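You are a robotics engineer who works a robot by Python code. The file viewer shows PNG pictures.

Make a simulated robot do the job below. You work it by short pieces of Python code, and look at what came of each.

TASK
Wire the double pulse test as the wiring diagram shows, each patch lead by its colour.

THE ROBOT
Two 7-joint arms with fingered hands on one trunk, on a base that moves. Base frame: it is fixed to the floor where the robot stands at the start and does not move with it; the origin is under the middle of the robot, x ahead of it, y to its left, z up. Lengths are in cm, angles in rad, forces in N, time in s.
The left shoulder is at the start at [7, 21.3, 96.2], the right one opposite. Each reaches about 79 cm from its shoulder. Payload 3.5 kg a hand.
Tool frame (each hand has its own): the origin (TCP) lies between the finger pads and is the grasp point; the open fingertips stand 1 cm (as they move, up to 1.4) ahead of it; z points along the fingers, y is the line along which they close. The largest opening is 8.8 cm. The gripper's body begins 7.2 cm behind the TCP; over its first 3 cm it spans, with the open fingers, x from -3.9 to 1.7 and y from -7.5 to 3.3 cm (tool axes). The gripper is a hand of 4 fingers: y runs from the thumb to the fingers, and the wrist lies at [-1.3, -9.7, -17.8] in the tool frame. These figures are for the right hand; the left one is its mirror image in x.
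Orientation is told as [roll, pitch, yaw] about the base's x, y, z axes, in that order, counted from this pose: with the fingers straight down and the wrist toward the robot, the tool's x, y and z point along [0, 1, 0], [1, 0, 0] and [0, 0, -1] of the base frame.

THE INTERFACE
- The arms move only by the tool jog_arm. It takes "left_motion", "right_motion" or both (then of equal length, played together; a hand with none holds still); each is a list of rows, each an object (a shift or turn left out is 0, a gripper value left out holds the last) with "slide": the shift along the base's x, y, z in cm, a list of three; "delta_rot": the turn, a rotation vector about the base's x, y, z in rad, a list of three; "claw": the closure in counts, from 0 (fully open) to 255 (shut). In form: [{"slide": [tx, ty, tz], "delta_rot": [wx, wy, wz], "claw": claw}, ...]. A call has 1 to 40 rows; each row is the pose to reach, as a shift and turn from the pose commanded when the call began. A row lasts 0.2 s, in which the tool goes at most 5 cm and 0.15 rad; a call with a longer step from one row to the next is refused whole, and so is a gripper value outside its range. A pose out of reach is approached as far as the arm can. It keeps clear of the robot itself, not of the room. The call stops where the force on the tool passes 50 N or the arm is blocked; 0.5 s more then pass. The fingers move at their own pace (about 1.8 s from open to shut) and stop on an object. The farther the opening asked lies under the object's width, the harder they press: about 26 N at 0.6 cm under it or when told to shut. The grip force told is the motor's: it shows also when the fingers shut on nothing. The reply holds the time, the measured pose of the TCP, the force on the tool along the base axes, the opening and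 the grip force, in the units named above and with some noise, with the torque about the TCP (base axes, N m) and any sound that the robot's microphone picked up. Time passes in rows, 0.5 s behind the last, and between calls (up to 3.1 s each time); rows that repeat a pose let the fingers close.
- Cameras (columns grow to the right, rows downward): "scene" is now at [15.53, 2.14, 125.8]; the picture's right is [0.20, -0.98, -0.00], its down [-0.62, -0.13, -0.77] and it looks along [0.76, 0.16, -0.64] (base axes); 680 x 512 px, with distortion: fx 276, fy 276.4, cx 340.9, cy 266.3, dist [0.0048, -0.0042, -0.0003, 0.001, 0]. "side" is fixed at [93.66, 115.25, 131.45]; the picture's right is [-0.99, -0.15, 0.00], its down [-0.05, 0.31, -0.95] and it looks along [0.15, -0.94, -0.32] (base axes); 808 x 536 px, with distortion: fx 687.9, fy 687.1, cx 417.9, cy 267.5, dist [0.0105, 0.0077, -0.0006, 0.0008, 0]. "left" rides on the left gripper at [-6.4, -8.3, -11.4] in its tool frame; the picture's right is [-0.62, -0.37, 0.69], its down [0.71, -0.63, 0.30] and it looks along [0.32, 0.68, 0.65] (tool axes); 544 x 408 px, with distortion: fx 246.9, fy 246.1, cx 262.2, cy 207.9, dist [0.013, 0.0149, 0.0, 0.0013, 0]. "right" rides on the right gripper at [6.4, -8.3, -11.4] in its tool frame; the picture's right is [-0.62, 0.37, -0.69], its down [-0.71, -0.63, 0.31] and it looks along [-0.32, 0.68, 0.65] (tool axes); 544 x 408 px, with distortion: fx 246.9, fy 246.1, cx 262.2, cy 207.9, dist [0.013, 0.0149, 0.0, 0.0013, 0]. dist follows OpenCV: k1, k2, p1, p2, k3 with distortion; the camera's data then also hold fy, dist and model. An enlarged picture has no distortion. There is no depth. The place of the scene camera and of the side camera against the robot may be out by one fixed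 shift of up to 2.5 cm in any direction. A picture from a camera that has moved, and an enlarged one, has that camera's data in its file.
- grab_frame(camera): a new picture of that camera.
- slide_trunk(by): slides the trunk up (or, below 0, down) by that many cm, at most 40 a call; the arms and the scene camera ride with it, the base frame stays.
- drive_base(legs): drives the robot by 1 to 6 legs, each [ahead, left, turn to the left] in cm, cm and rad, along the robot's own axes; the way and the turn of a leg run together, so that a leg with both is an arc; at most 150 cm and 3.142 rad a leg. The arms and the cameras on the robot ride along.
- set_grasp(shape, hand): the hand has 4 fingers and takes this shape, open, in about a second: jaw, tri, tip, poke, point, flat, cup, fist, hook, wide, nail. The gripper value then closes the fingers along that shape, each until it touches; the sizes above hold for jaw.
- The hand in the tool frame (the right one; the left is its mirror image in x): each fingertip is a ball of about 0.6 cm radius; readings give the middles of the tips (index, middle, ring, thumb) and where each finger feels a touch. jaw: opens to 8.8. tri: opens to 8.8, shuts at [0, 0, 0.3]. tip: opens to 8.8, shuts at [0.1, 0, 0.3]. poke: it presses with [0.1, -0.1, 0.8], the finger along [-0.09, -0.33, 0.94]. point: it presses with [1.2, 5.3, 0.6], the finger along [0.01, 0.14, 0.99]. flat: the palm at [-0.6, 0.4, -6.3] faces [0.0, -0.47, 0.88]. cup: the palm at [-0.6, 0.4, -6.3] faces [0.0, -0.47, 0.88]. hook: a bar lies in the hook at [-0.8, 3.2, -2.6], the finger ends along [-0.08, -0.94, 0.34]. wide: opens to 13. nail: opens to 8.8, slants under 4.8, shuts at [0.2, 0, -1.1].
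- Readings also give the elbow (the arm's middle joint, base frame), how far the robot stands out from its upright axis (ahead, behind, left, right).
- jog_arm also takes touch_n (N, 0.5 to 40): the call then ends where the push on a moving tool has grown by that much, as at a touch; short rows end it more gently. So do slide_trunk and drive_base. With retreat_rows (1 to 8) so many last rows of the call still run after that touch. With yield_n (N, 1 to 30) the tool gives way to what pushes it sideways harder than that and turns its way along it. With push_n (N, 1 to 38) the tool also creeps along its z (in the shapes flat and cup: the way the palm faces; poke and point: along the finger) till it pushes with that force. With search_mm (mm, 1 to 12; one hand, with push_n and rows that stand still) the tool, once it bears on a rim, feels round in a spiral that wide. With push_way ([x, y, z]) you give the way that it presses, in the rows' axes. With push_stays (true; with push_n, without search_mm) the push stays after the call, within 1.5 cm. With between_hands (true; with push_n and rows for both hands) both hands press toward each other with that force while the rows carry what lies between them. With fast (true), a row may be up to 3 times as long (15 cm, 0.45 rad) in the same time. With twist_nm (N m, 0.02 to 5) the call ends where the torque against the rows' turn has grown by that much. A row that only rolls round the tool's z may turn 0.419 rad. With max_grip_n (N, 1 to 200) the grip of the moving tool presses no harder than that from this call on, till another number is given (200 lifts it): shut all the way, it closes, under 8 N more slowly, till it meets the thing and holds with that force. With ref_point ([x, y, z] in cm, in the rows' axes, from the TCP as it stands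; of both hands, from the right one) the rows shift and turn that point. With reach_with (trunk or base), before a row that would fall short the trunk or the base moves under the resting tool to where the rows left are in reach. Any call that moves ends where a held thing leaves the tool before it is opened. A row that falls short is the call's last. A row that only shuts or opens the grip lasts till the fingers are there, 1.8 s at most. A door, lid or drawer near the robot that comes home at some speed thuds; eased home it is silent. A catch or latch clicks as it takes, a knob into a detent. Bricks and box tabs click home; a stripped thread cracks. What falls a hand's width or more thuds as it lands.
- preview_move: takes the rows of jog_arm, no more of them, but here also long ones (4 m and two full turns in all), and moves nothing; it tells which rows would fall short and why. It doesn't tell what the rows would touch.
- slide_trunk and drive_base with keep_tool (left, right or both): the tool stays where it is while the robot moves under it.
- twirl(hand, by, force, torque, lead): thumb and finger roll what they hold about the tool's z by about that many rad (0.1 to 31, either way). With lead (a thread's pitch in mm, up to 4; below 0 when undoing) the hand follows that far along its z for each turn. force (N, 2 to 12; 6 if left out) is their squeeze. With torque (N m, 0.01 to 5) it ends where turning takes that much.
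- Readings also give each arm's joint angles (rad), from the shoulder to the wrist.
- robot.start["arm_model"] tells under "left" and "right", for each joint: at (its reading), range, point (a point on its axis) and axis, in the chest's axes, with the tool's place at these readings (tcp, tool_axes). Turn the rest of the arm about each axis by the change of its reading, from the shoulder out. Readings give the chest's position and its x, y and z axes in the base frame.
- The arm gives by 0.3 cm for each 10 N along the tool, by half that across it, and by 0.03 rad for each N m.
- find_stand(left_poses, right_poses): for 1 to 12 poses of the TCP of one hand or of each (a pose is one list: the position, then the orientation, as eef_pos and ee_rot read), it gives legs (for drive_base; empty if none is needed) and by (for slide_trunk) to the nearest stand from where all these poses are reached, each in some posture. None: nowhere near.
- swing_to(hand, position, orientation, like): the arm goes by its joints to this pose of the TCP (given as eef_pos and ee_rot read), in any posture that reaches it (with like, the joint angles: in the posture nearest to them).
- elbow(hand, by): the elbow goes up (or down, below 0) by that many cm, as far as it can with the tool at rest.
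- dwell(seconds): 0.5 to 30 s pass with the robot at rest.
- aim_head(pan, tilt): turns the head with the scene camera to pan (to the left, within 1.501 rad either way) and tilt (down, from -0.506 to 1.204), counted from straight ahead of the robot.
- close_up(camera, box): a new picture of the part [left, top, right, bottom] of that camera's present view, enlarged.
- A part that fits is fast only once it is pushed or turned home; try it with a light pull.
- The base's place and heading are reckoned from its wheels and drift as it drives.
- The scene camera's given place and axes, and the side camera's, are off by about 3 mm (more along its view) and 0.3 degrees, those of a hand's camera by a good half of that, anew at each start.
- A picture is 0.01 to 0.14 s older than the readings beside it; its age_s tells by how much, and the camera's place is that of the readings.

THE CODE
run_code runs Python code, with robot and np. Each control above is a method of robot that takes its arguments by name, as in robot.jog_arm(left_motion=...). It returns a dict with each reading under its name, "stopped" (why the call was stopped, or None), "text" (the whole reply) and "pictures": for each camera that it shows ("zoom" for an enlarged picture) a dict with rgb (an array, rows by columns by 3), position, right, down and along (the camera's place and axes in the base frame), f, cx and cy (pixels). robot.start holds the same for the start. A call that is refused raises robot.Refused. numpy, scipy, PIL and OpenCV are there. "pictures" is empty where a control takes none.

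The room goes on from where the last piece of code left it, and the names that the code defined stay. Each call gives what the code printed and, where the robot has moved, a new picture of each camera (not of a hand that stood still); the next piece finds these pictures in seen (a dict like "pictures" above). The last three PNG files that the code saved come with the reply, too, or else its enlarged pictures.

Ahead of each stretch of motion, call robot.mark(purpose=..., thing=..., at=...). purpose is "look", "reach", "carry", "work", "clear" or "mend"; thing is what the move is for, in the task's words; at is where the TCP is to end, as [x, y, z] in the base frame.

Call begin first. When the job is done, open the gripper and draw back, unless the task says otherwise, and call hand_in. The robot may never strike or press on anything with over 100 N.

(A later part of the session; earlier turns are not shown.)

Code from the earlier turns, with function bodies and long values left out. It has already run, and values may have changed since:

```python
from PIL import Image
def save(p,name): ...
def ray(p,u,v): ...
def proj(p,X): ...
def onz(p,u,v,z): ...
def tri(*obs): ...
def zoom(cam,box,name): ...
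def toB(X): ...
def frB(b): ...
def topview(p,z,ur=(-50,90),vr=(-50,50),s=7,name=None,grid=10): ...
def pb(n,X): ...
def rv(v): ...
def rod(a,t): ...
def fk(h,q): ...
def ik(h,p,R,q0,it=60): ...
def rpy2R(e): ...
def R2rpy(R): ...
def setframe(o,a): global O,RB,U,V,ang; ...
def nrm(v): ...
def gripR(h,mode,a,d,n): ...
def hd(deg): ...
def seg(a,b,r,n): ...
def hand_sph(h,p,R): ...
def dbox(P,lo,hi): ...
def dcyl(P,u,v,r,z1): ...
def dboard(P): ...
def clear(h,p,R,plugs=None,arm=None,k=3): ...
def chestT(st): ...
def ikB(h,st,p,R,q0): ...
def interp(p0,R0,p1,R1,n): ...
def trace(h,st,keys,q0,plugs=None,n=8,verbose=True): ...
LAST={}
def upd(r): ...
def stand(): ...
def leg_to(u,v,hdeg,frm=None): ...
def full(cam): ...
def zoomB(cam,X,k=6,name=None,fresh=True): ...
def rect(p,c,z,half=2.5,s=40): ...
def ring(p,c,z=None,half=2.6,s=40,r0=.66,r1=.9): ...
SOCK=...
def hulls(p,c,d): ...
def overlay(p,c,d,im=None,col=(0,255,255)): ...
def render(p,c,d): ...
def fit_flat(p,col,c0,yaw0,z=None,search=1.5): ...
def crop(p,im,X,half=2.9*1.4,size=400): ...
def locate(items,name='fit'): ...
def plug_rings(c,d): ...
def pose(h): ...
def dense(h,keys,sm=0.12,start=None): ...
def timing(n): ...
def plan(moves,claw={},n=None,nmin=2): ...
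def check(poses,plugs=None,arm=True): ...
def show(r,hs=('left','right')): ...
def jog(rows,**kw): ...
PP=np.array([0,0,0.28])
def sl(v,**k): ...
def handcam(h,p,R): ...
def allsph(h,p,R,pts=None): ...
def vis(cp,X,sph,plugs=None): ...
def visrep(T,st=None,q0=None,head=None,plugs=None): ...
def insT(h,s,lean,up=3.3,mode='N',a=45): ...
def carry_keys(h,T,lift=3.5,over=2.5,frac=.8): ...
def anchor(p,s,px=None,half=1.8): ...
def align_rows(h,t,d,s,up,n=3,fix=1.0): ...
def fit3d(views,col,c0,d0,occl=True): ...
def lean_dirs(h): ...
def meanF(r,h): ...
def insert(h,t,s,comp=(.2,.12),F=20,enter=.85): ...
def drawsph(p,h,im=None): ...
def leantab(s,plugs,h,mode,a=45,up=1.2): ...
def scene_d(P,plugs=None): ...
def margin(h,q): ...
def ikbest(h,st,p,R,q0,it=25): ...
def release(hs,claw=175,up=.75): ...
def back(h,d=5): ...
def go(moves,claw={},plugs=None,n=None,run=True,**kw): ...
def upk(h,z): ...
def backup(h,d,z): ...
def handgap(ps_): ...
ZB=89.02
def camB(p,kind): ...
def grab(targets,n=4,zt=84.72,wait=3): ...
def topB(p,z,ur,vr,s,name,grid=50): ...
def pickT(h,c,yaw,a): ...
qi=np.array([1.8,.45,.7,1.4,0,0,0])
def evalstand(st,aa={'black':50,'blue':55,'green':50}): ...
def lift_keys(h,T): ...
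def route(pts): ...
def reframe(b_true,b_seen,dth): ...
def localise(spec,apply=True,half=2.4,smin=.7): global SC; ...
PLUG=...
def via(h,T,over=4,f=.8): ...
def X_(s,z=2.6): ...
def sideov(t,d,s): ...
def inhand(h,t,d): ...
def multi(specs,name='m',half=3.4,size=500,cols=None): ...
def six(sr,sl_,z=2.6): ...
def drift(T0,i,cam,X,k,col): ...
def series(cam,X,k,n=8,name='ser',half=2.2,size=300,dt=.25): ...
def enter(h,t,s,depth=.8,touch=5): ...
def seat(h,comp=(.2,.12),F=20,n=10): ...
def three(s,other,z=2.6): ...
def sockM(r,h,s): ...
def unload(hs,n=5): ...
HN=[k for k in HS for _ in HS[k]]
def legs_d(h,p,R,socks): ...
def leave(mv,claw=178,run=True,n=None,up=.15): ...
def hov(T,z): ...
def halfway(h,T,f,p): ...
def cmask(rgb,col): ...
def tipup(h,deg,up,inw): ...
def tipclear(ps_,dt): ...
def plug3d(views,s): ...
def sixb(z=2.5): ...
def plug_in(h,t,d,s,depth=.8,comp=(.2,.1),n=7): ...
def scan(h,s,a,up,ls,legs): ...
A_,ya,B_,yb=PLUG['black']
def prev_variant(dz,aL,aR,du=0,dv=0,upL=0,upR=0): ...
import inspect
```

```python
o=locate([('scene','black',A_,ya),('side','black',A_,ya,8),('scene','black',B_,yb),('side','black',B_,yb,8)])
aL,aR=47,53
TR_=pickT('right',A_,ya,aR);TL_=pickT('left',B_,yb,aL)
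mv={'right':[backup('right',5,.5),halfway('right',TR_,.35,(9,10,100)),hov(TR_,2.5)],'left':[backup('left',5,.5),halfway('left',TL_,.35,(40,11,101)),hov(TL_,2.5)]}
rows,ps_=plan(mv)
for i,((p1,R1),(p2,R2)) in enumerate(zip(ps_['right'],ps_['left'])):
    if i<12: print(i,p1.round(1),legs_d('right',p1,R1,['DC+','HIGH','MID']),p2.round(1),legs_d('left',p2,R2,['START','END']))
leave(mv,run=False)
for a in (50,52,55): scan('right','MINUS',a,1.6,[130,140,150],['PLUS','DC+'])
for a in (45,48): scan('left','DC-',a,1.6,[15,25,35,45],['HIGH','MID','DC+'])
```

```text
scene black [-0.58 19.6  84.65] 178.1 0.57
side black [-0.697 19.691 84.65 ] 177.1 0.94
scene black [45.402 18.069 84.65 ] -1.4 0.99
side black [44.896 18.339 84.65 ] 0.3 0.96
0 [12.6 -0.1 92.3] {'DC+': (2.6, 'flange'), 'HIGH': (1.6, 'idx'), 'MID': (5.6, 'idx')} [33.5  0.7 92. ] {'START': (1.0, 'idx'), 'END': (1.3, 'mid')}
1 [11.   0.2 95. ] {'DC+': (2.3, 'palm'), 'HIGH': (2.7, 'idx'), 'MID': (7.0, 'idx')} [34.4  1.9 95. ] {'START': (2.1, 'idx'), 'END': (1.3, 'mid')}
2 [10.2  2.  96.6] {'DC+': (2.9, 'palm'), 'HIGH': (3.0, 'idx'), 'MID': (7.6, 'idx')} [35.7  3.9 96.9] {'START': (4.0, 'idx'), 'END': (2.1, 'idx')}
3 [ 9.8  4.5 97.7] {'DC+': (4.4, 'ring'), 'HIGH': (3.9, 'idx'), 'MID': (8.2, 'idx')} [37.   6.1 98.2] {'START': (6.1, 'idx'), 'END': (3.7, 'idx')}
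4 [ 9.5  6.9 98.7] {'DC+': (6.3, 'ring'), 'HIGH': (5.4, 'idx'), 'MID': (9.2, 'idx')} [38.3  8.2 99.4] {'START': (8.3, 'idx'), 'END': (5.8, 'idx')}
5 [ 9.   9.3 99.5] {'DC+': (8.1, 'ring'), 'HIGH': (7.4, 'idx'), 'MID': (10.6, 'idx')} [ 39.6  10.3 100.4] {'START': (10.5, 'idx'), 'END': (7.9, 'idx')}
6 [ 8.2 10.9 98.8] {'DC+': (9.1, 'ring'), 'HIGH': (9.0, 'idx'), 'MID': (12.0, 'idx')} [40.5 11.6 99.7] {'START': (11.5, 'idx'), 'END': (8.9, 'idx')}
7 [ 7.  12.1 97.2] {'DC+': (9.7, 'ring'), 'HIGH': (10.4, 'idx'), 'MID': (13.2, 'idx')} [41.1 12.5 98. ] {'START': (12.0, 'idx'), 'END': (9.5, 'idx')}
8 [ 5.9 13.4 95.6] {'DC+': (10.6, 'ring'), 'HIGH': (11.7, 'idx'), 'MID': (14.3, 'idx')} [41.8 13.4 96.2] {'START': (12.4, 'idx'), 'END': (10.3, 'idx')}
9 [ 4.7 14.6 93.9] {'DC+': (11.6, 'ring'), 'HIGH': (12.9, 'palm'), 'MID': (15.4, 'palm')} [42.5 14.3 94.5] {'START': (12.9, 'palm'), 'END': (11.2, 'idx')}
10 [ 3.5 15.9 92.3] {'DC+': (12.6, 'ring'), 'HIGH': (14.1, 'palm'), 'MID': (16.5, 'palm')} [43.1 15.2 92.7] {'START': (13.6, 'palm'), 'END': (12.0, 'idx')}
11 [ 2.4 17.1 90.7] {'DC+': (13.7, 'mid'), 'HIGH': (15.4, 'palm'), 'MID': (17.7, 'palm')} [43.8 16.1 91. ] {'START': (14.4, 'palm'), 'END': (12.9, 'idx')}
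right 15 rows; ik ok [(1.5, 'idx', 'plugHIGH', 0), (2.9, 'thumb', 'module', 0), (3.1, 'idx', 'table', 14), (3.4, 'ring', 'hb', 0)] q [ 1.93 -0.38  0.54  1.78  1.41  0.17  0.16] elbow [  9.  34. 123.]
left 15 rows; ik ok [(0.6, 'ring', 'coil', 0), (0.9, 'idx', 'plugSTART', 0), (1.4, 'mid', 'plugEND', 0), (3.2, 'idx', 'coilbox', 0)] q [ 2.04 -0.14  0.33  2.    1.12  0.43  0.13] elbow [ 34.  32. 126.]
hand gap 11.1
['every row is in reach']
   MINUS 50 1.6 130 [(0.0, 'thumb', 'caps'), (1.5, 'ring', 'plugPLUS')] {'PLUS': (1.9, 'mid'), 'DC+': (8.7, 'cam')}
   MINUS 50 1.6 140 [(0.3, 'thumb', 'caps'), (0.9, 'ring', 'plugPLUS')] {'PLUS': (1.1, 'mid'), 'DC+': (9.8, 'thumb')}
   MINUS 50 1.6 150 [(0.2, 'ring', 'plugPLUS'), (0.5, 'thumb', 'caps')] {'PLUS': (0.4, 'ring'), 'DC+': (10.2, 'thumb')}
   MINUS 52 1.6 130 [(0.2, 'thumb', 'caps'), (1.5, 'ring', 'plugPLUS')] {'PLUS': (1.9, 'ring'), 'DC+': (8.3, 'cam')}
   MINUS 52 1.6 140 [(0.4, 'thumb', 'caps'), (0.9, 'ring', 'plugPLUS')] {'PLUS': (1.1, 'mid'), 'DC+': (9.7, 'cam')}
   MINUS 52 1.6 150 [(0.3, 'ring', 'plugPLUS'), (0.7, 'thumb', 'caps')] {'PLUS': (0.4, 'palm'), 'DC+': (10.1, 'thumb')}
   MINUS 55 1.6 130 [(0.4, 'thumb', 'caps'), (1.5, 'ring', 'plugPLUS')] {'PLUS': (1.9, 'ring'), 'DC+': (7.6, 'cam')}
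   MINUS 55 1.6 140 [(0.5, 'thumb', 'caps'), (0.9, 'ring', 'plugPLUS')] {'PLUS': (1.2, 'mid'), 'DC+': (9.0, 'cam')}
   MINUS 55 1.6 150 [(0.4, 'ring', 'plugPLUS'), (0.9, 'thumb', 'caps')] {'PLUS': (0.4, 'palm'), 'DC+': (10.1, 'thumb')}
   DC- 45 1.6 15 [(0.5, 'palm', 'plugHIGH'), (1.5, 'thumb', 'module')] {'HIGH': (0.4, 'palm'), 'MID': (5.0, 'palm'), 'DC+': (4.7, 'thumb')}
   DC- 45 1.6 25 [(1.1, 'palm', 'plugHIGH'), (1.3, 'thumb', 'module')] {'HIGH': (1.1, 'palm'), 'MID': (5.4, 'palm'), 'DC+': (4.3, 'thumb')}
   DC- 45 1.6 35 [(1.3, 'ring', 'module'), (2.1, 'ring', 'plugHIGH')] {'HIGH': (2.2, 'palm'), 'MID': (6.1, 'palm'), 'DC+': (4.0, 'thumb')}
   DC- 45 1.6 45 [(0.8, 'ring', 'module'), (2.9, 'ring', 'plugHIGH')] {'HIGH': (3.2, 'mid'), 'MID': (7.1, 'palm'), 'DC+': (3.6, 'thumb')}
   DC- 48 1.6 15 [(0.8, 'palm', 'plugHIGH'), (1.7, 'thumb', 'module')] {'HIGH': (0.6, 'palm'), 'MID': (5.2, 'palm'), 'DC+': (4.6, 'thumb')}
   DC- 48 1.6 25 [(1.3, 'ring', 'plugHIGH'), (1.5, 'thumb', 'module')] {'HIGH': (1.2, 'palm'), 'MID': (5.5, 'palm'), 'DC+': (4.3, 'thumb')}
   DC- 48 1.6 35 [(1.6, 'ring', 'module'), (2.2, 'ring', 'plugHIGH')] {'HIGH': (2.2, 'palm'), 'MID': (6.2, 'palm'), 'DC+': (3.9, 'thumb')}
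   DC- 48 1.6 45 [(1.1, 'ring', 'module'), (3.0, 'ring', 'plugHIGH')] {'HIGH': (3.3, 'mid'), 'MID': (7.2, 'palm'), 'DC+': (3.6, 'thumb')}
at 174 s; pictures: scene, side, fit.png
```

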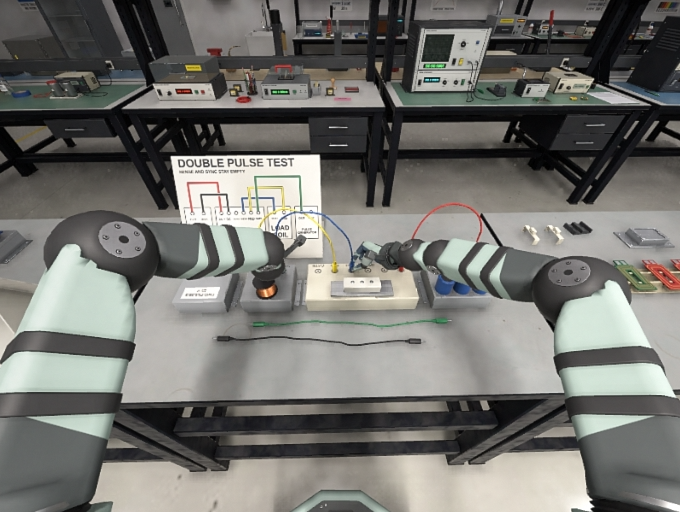

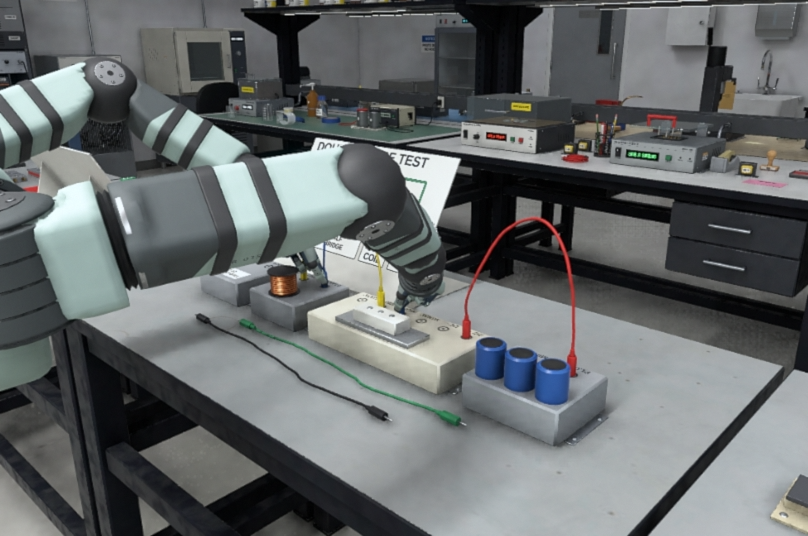

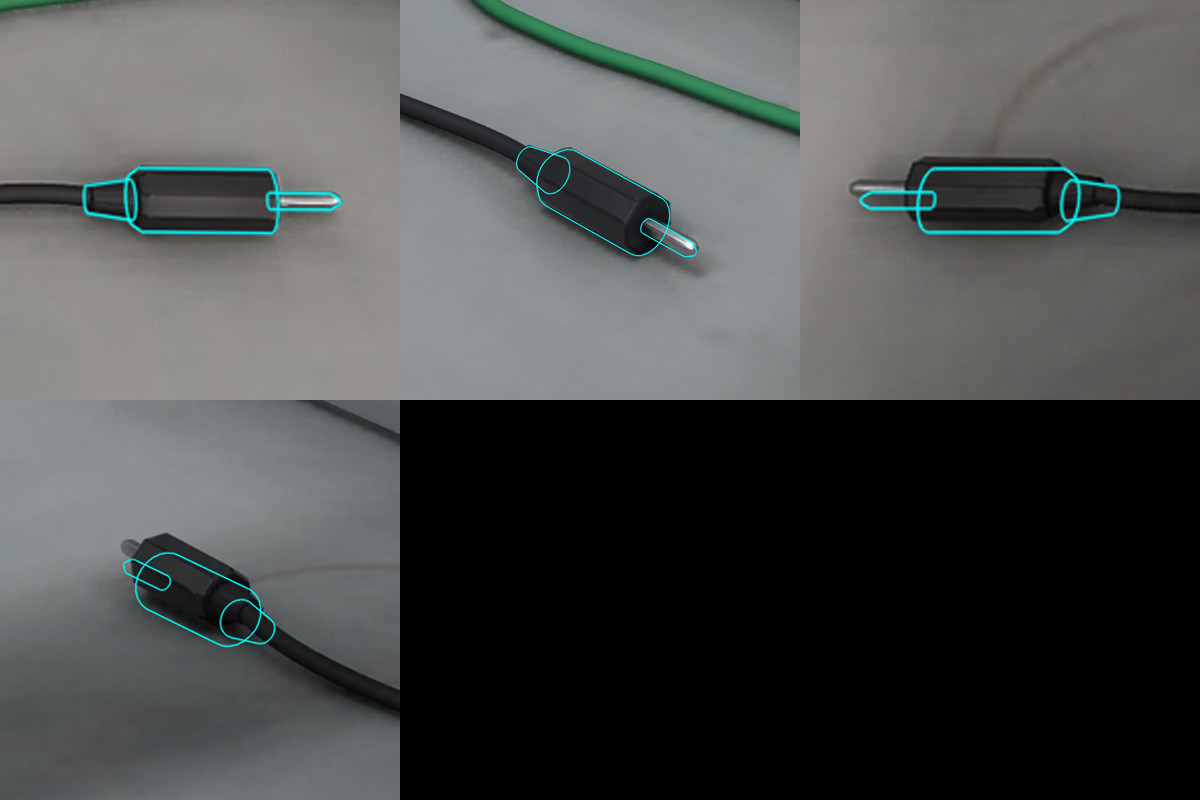

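```python
A_=(-0.57,19.60);ya=178.8;B_=(45.72,17.88);yb=-2.0
TR_=pickT('right',A_,ya,aR);TL_=pickT('left',B_,yb,aL)
mv={'right':[backup('right',5,.5),halfway('right',TR_,.35,(9,10,100)),hov(TR_,2.5)],'left':[backup('left',5,.5),halfway('left',TL_,.35,(40,11,101)),hov(TL_,2.5)]}
robot.mark(purpose='reach',thing='black patch lead (both plugs), after letting go of the blue one',at=[float(x) for x in frB(TR_[0])])
r=leave(mv,n=17)
```

```text
right 17 rows; ik ok [(1.4, 'idx', 'plugHIGH', 0), (2.8, 'thumb', 'module', 0), (3.1, 'idx', 'table', 16), (3.2, 'ring', 'hb', 0)] q [ 1.93 -0.38  0.54  1.77  1.41  0.16  0.16] elbow [  9.  34. 123.]
left 17 rows; ik ok [(0.6, 'ring', 'coil', 0), (0.9, 'idx', 'plugSTART', 0), (1.3, 'mid', 'plugEND', 0), (3.0, 'idx', 'coilbox', 0)] q [ 2.04 -0.14  0.33  2.    1.13  0.42  0.14] elbow [ 34.  32. 126.]
hand gap 11.1
['every row is in reach']
stopped: None t 178.6
right [-0.289 19.613 87.4  ] F [-0.165  0.743 -0.3  ] w 2.65 g 0.1 tips [-0.03, 1.97, 0.39] [-0.04, -2.0, 0.19] elbow [  8.  34. 123.] q [1.934, -0.386, 0.546, 1.766, 1.415, 0.161, 0.161]
left [44.936 18.099 87.47 ] F [-0.708 -0.386  0.   ] w 2.54 g 0.0 tips [0.0, 1.88, 0.39] [0.06, -2.04, 0.23] elbow [ 34.  33. 127.] q [2.058, -0.126, 0.332, 2.019, 1.131, 0.424, 0.148]
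  > left joints allow a turn about the tool's z of: [3.142, 0.0]
  > right joints allow a turn about the tool's z of: [0.0, -2.269]
at 179 s; pictures: scene, right, left, side
```

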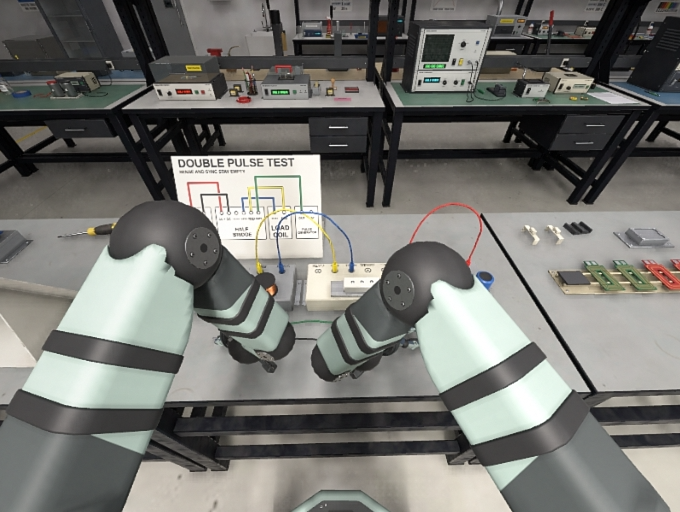

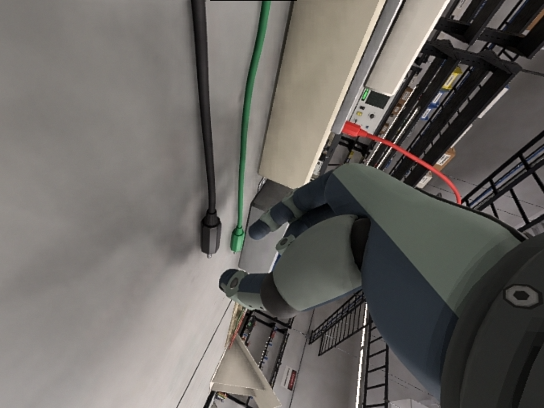

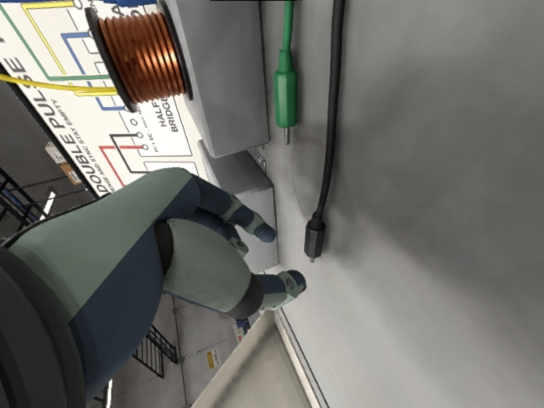

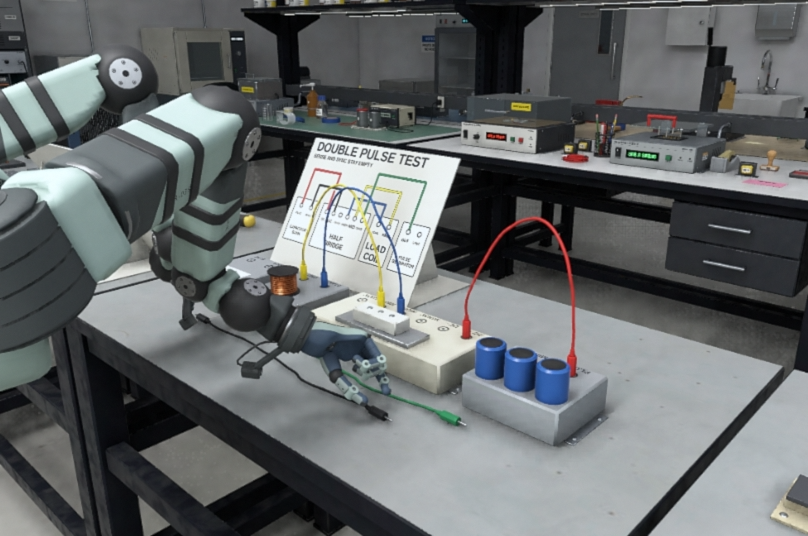

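```python
gR=np.array(A_)-.25*hd(ya)[:2];gL=np.array(B_)-.2*hd(yb)[:2]
r=grab({'right':(gR,TR_[1]),'left':(gL,TL_[1])},n=4,zt=84.68,wait=4)
T=multi([('right',[A_[0],A_[1],84.65],4),('left',[B_[0],B_[1],84.65],4),('side',[A_[0],A_[1],84.65],9),('scene',[B_[0],B_[1],84.65],8)])
```

```text
right 4 rows; ik ok [(0.5, 'idx', 'table', 3), (5.9, 'mid', 'hb', 0), (6.9, 'mid', 'module', 0), (9.8, 'ring', 'capbox', 1)] q [ 1.84 -0.38  0.51  1.7   1.43  0.2   0.16] elbow [  9.  33. 120.]
left 4 rows; ik ok [(0.6, 'idx', 'table', 3), (4.5, 'mid', 'coilbox', 1), (4.7, 'ring', 'pg', 3), (6.7, 'palm', 'coil', 0)] q [ 1.96 -0.15  0.3   1.94  1.13  0.45  0.16] elbow [ 34.  32. 124.]
stopped: None t 180.1
right [-0.263 19.645 84.84 ] F [-0.334 -0.734  0.4  ] w 2.65 g 0.0 tips [-0.03, 1.97, 0.39] [-0.04, -2.0, 0.19] elbow [  9.  34. 120.] q [1.85, -0.412, 0.497, 1.698, 1.403, 0.18, 0.169]
left [45.493 17.736 85.03 ] F [0.312 0.594 0.6  ] w 2.54 g 0.1 tips [0.0, 1.88, 0.39] [0.06, -2.04, 0.23] elbow [ 34.  32. 124.] q [1.963, -0.14, 0.29, 1.955, 1.127, 0.466, 0.164]
  > left joints allow a turn about the tool's z of: [3.142, 0.0]
  > right joints allow a turn about the tool's z of: [0.0, -2.443]
right corr [ 0.166 -0.056  0.   ]
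left corr [-0.178  0.158 -0.159]
stopped: None t 182.6
right [ 0.022 19.455 84.89 ] F [-0.266 -0.315  1.   ] w 0.35 g 25.8 tips [0.06, 0.63, 0.24] [-0.09, -1.21, 0.15] elbow [  9.  34. 120.] q [1.826, -0.4, 0.511, 1.677, 1.428, 0.197, 0.159]
left [45.372 17.871 84.92 ] F [-0.176 -2.837  4.1  ] w 0.27 g 25.9 tips [-0.05, 0.95, 0.41] [0.06, -0.75, 0.16] elbow [ 33.  31. 124.] q [1.944, -0.15, 0.29, 1.946, 1.138, 0.473, 0.18]
  > left_mean force: [-1.36, -1.8, 4.1]
  > left_touch: [[-0.06, 0.72, 0.5], -, -, [0.08, -0.52, 0.2]]
  > right_mean force: [-0.52, -0.26, 1.07]
  > right_touch: [[0.07, 0.3, 0.32], -, -, [-0.08, -0.9, 0.21]]
  > left joints allow a turn about the tool's z of: [3.142, 0.0]
  > right joints allow a turn about the tool's z of: [0.0, -2.269]
right pinch [-0.202 19.46  84.722]
left pinch [45.577 17.861 84.73 ]
at 183 s; pictures: scene, right, left, side, m.png
```

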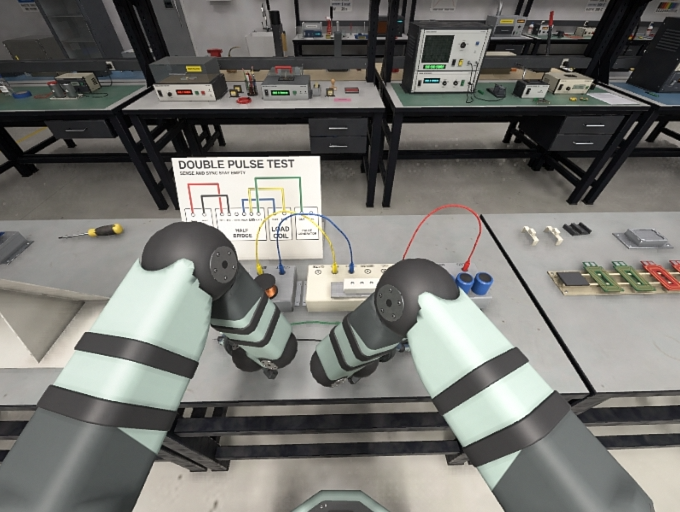

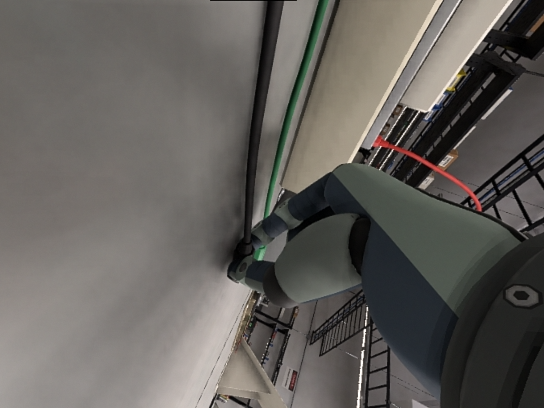

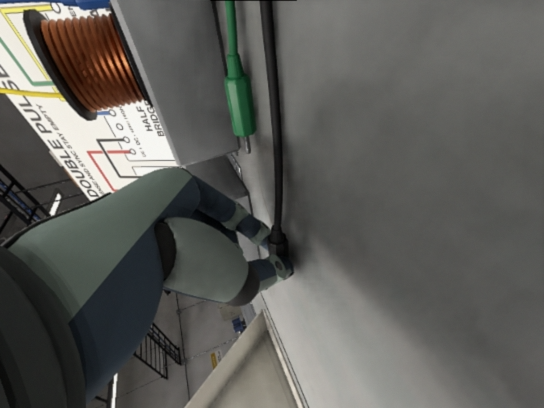

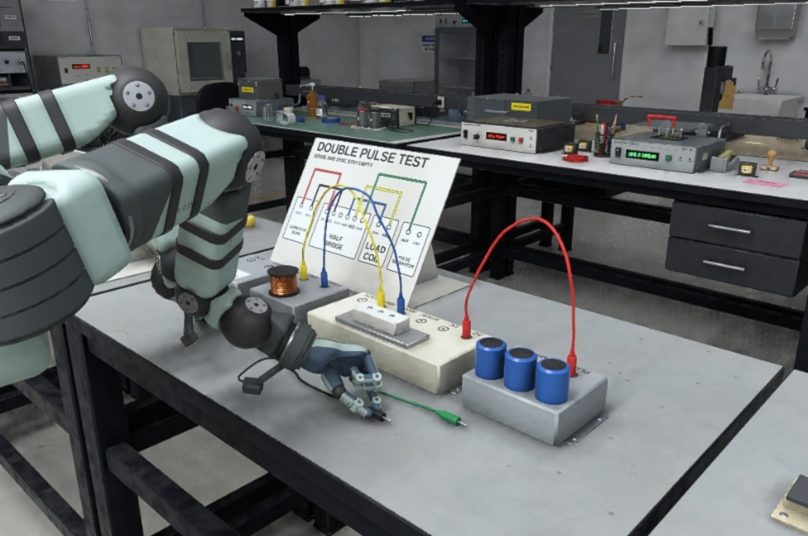

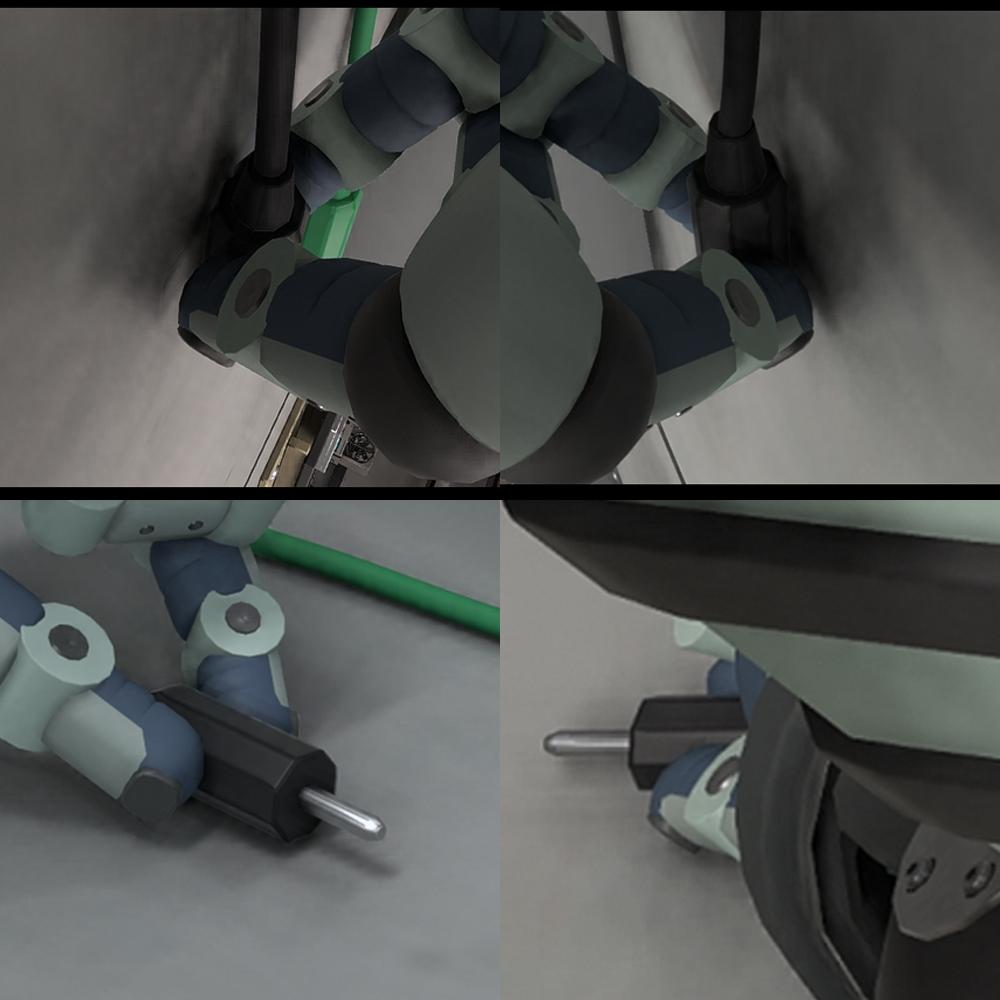

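```python
ARCH={'red':('PLUS','DC+',109.5),'yellow':('MID','END',109.0),'blue':('HIGH','START',109.0)}
def archP(k):
    s1,s2,top=ARCH[k];u1,u2=SOCK[s1],SOCK[s2];t=np.linspace(0,np.pi,60);z0=ZB+4.3
    return np.stack([(u1+u2)/2-(u2-u1)/2*np.cos(t),0*t,z0+(top-z0)*np.sin(t)],1)
def archclear(ps_):
    for h in ps_:
        q=np.array(LAST[h+'_joint angles']);best={}
        for i,(p_,R_) in enumerate(ps_[h]):
            q,ok,arm=ikB(h,stand(),p_,R_,q);c,r_=hand_sph(h,p_,R_);e=np.array(seg(arm[5],arm[4],4.2,3)+seg(arm[4],arm[3],4.6,6));c=np.vstack([c,e[:,:3]]);r_=np.r_[r_,e[:,3]];nm=list(HN)+['fore']*9
            for k in ARCH:
                d=np.linalg.norm(c[:,None]-archP(k)[None],axis=2).min(1)-r_-.22;j=d.argmin()
                if k not in best or d[j]<best[k][0]: best[k]=(round(float(d[j]),1),nm[j],i)
        print(h,'arches',best)
def atpinch(T,p): return (np.array(p,float)-T[1]@PP,T[1])
dt={'right':pose('right')[1].T@hd(ya),'left':pose('left')[1].T@hd(yb)}
IR=insT('right','MINUS',140,4.2,'N',aR);IL=insT('left','DC-',33,4.0,'N',aL)
mv={'right':[halfway('right',IR,.08,(-.4,19.5,88.5)),halfway('right',IR,.55,(-5,17,97.5)),halfway('right',IR,.92,(-10.5,6,99.5)),(IR[0]+[0,.2,3.5],IR[1]),IR],
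    'left':[halfway('left',IL,.08,(44.5,18,88.5)),halfway('left',IL,.5,(30,17,97.5)),halfway('left',IL,.92,(10,9,98.5)),(IL[0]+[.2,.8,3],IL[1]),IL]}
rows,ps_=plan(mv);check(ps_);tipclear(ps_,dt);archclear(ps_);print(handgap(ps_))
print([round(float(np.linalg.norm(a[0]-b[0])),1) for a,b in zip(ps_['left'],ps_['right'])])
print([l for l in robot.preview_move(**rows)['text'].split('\n') if 'fingertips' not in l])
visrep({'right':IR,'left':IL})
```

```text
right 17 rows; ik ok [(1.5, 'ring', 'plugPLUS', 16), (1.9, 'idx', 'table', 0), (2.1, 'ring', 'caps', 16), (4.4, 'ring', 'capbox', 16)] q [1.97 0.73 0.68 1.48 0.34 0.27 0.08] elbow [-22.  38. 123.]
left 17 rows; ik ok [(2.1, 'idx', 'table', 0), (2.7, 'ring', 'plugHIGH', 16), (3.1, 'ring', 'module', 16), (3.8, 'ring', 'hb', 16)] q [ 1.8  -0.34  0.76  0.95  0.66  0.26  0.77] elbow [ 27.  33. 120.]
right pin tip [(1.1, 'capbox'), (1.8, 'table'), (2.1, 'caps')]
left pin tip [(0.9, 'hb'), (1.9, 'table'), (2.2, 'module')]
right arches {'red': (0.7, 'mid', 15), 'yellow': (20.5, 'palm', 0), 'blue': (18.2, 'palm', 0)}
left arches {'red': (4.0, 'thumb', 16), 'yellow': (6.2, 'palm', 16), 'blue': (2.2, 'palm', 16)}
[12.8 13.9 13.1 11.9 11.  10.4 10.   9.1  8.2  7.7  7.4  7.3  7.4  7.5  7.   6.6  6.4]
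[45.2, 44.6, 42.7, 40.8, 38.9, 37.0, 35.0, 32.5, 29.8, 27.3, 24.7, 22.2, 19.9, 18.4, 16.7, 16.0, 15.9]
['every row is in reach']
  right True [(1.5, 'ring', 'plugPLUS'), (2.1, 'ring', 'caps'), (4.4, 'ring', 'capbox')]
  left True [(2.7, 'ring', 'plugHIGH'), (3.1, 'ring', 'module'), (3.8, 'ring', 'hb')]
   pin of right {'side': (-0.2,), 'scene': (0.8,), 'right': (-0.5, (240, 278)), 'left': (1.0, (551, 312))}
   pin of left {'side': (1.7,), 'scene': (-2.4,), 'right': (0.8, (-64, 345)), 'left': (-0.4, (280, 277))}
at 183 s; pictures: scene, side
```

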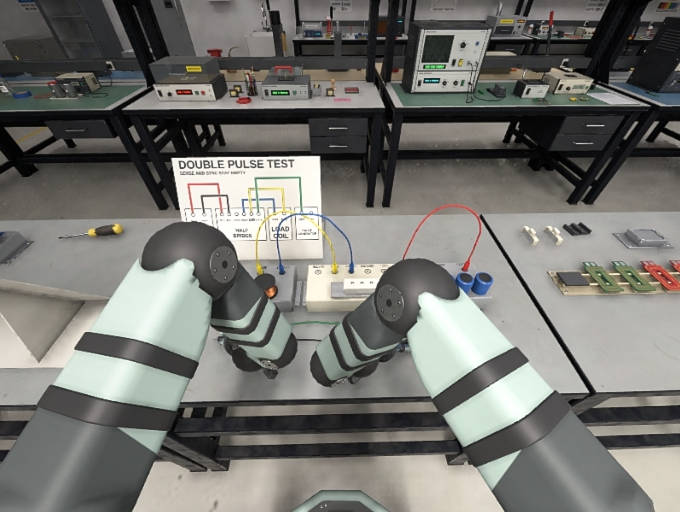

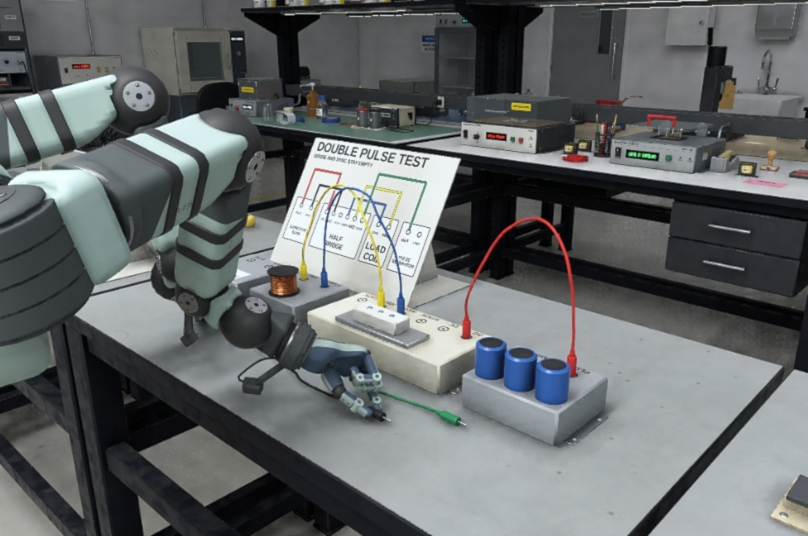

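```python
for lR,lL in ((140,15),(140,20),(140,25),(135,22),(145,22)):
    print(lR,lL);visrep({'right':insT('right','MINUS',lR,4.2,'N',aR),'left':insT('left','DC-',lL,4.0,'N',aL)})
scan('left','DC-',aL,1.3,[15,18,20,22,25],['HIGH','MID','DC+'])
```

```text
140 15
  right True [(1.5, 'ring', 'plugPLUS'), (2.1, 'ring', 'caps'), (4.4, 'ring', 'capbox')]
  left True [(2.4, 'ring', 'plugHIGH'), (3.3, 'thumb', 'module'), (3.8, 'ring', 'hb')]
   pin of right {'side': (-0.2,), 'scene': (0.8,), 'right': (-0.5, (240, 278)), 'left': (1.2, (497, 243))}
   pin of left {'side': (1.8,), 'scene': (0.5,), 'right': (1.0, (-64, 345)), 'left': (-0.4, (280, 277))}
140 20
  right True [(1.5, 'ring', 'plugPLUS'), (2.1, 'ring', 'caps'), (4.4, 'ring', 'capbox')]
  left True [(2.4, 'ring', 'plugHIGH'), (3.3, 'thumb', 'module'), (3.8, 'ring', 'hb')]
   pin of right {'side': (-0.2,), 'scene': (0.8,), 'right': (-0.5, (240, 278)), 'left': (1.1, (512, 259))}
   pin of left {'side': (1.8,), 'scene': (0.5,), 'right': (0.9, (-64, 345)), 'left': (-0.4, (280, 277))}
140 25
  right True [(1.5, 'ring', 'plugPLUS'), (2.1, 'ring', 'caps'), (4.4, 'ring', 'capbox')]
  left True [(2.5, 'ring', 'plugHIGH'), (3.4, 'thumb', 'module'), (3.8, 'ring', 'hb')]
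   pin of right {'side': (-0.2,), 'scene': (0.8,), 'right': (-0.5, (240, 278)), 'left': (1.1, (528, 278))}
   pin of left {'side': (1.8,), 'scene': (-0.0,), 'right': (0.8, (-64, 345)), 'left': (-0.4, (280, 277))}
135 22
  right True [(1.7, 'ring', 'plugPLUS'), (1.9, 'ring', 'caps'), (4.4, 'ring', 'capbox')]
  left True [(2.4, 'ring', 'plugHIGH'), (3.3, 'thumb', 'module'), (3.8, 'ring', 'hb')]
   pin of right {'side': (-0.2,), 'scene': (0.8,), 'right': (-0.5, (240, 278)), 'left': (1.1, (518, 266))}
   pin of left {'side': (1.8,), 'scene': (0.5,), 'right': (0.8, (-77, 376)), 'left': (-0.4, (280, 277))}
145 22
  right True [(1.3, 'ring', 'plugPLUS'), (2.2, 'thumb', 'caps'), (4.4, 'ring', 'capbox')]
  left True [(2.4, 'ring', 'plugHIGH'), (3.3, 'thumb', 'module'), (3.8, 'ring', 'hb')]
   pin of right {'side': (-0.2,), 'scene': (0.8,), 'right': (-0.5, (240, 278)), 'left': (1.1, (518, 266))}
   pin of left {'side': (1.8,), 'scene': (0.5,), 'right': (0.9, (-49, 317)), 'left': (-0.4, (280, 277))}
   DC- 47 1.3 15 [(0.6, 'palm', 'plugHIGH'), (1.3, 'thumb', 'module')] {'HIGH': (0.5, 'palm'), 'MID': (5.1, 'palm'), 'DC+': (4.6, 'thumb')}
   DC- 47 1.3 18 [(0.7, 'palm', 'plugHIGH'), (1.3, 'thumb', 'module')] {'HIGH': (0.7, 'palm'), 'MID': (5.2, 'palm'), 'DC+': (4.5, 'thumb')}
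   DC- 47 1.3 20 [(0.8, 'palm', 'plugHIGH'), (1.2, 'thumb', 'module')] {'HIGH': (0.8, 'palm'), 'MID': (5.3, 'palm'), 'DC+': (4.5, 'thumb')}
   DC- 47 1.3 22 [(0.9, 'palm', 'plugHIGH'), (1.2, 'thumb', 'module')] {'HIGH': (0.9, 'palm'), 'MID': (5.3, 'palm'), 'DC+': (4.4, 'thumb')}
   DC- 47 1.3 25 [(1.2, 'palm', 'plugHIGH'), (1.2, 'thumb', 'module')] {'HIGH': (1.2, 'palm'), 'MID': (5.5, 'palm'), 'DC+': (4.3, 'thumb')}
at 183 s; pictures: none, as the robot has not moved
```

```python
import time
IR=insT('right','MINUS',139,4.2,'N',aR);IL=insT('left','DC-',21,4.0,'N',aL)
mv={'right':[halfway('right',IR,.08,(-.4,19.5,88.5)),halfway('right',IR,.55,(-5,17,98)),halfway('right',IR,.92,(-10.3,6,100)),(IR[0]+[.2,.6,3.5],IR[1]),IR],
    'left':[halfway('left',IL,.08,(44.5,18,88.5)),halfway('left',IL,.5,(30,17.5,97.5)),halfway('left',IL,.92,(9.5,9.5,98.5)),(IL[0]+[0,1.2,3],IL[1]),IL]}
rows,ps_=plan(mv,n=22);tipclear(ps_,dt);archclear(ps_);print(handgap(ps_).min())
robot.mark(purpose='carry',thing='black patch lead to MINUS and DC-',at=[float(x) for x in frB(IR[0])])
r=go(mv,n=22)
time.sleep(3.5)
T=multi([('scene',X_('MINUS'),8),('left',X_('MINUS'),4.2),('side',X_('MINUS'),9),('scene',X_('DC-'),8),('left',X_('DC-'),3.5),('side',X_('DC-'),9)])
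```

```text
right pin tip [(1.1, 'capbox'), (1.5, 'table'), (2.6, 'caps')]
left pin tip [(0.9, 'hb'), (1.6, 'table'), (2.4, 'module')]
right arches {'red': (0.9, 'mid', 20), 'yellow': (20.5, 'palm', 0), 'blue': (18.2, 'palm', 0)}
left arches {'red': (4.4, 'thumb', 21), 'yellow': (5.5, 'palm', 21), 'blue': (1.1, 'palm', 21)}
8.3
right 22 rows; ik ok [(1.5, 'ring', 'plugPLUS', 21), (1.6, 'idx', 'table', 0), (2.1, 'ring', 'caps', 21), (4.4, 'ring', 'capbox', 21)] q [1.97 0.73 0.68 1.48 0.36 0.28 0.1 ] elbow [-22.  38. 123.]
left 22 rows; ik ok [(1.8, 'idx', 'table', 0), (2.4, 'ring', 'plugHIGH', 21), (3.3, 'thumb', 'module', 21), (3.8, 'ring', 'hb', 21)] q [ 1.79 -0.2   0.79  1.03  0.44  0.24  0.51] elbow [ 31.  31. 120.]
['every row is in reach']
stopped: stopped in row 17 (right hand): the held thing left the tool; the commanded pose is now the measured one t 186.4
right [-8.401  9.88  99.56 ] F [-0.185 -0.256  0.1  ] w 0.0 g 0.0 tips [0.45, -1.04, -0.21] [-0.38, 0.19, -0.11] elbow [-20.  42. 133.] q [2.414, 0.607, 0.518, 1.943, 0.702, 0.328, 0.239]
left [13.137 10.993 98.26 ] F [ 0.279 -0.045  0.2  ] w 0.43 g 11.4 tips [-0.21, 0.75, 0.43] [-0.41, -1.07, 0.3] elbow [ 38.  35. 132.] q [2.213, 0.033, 0.853, 1.784, 0.712, 0.337, 0.646]
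  > left_touch: [[-0.11, 0.48, 0.32], -, -, [-0.21, -0.69, 0.32]]
  > left joints allow a turn about the tool's z of: [4.712, -1.222]
  > right joints allow a turn about the tool's z of: [1.745, -4.363]
  > heard: thud
  > stopped in row 17 (right hand): the held thing left the tool; the commanded pose is now the measured one
at 191 s; pictures: scene, right, left, side, m.png
```

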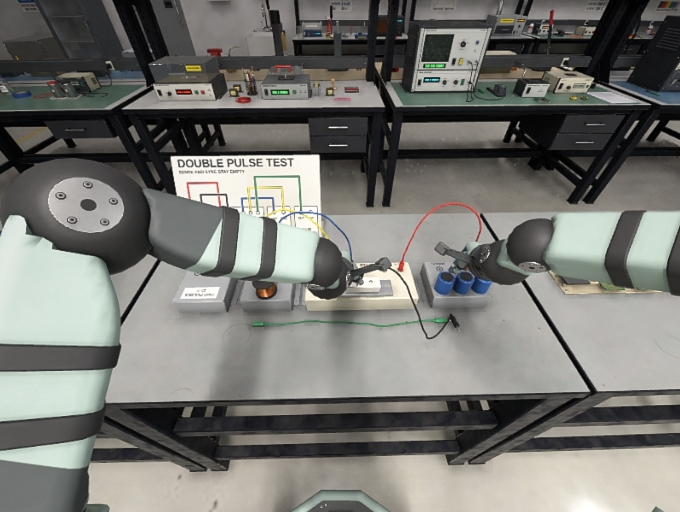

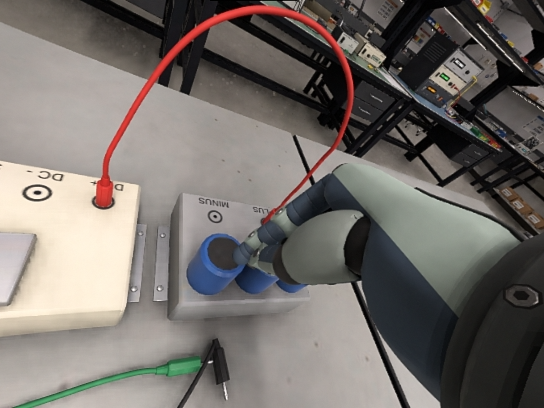

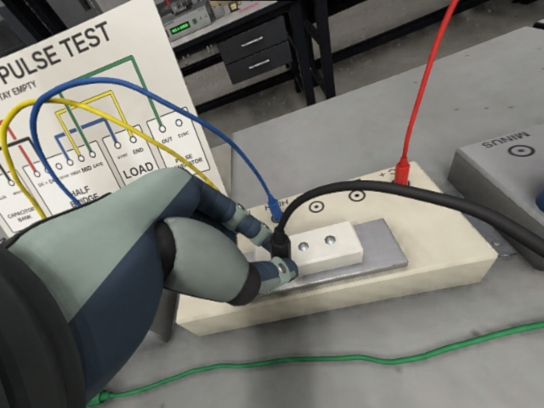

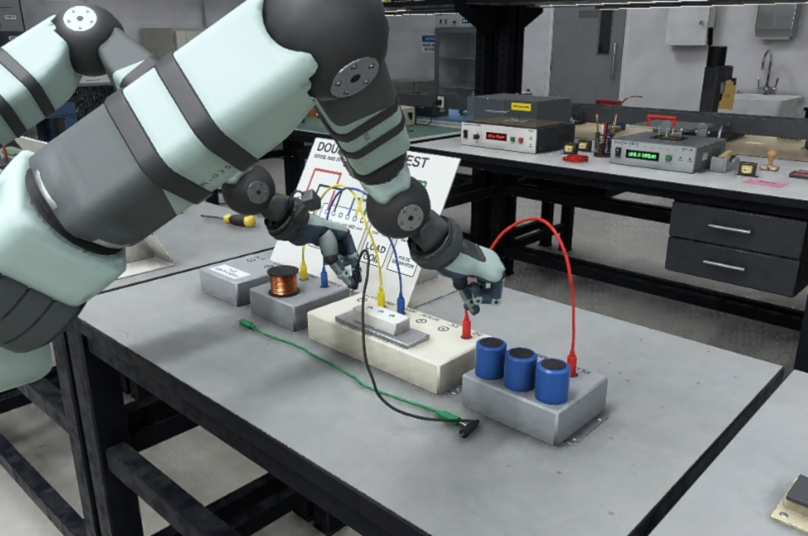

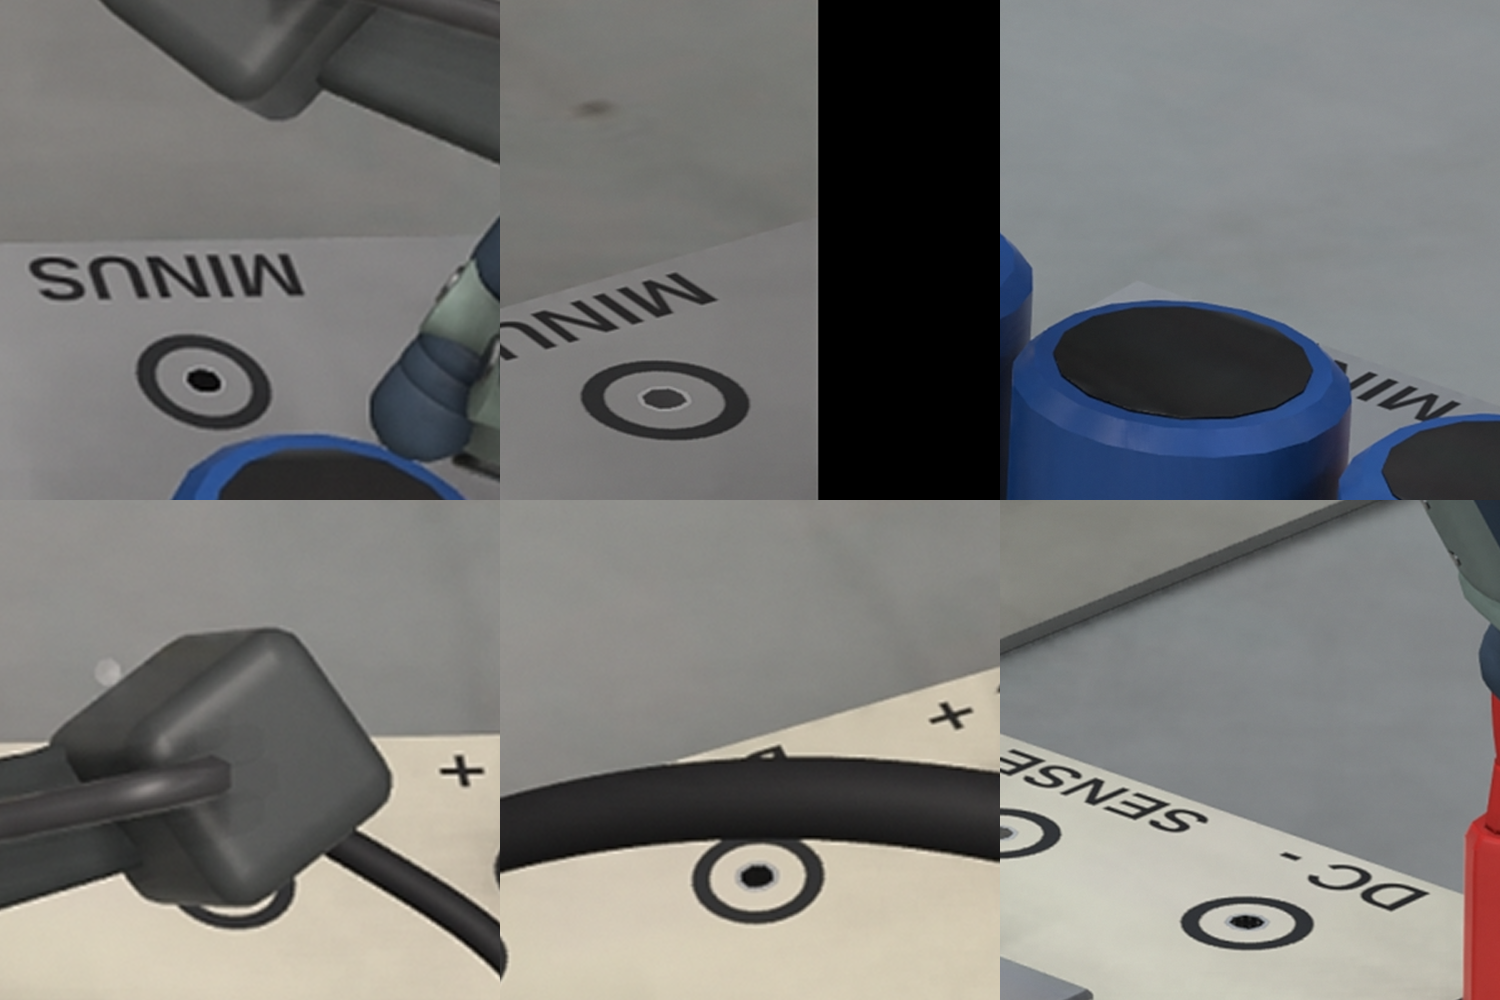

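```python
pl,Rl=pose('left');pin=pl+Rl@PP;print(pin)
T=multi([('scene',[-10.5,15,84.65],8),('right',[-10.5,15,84.65],3),('side',[-10.5,15,84.65],7)],name='drop',half=5.5)
T2=multi([('scene',pin,8),('left',pin,3.5),('side',pin,9)],name='m',half=3.4)
```

```text
[13.008 10.943 98.016]
at 194 s; pictures: drop.png, m.png
```

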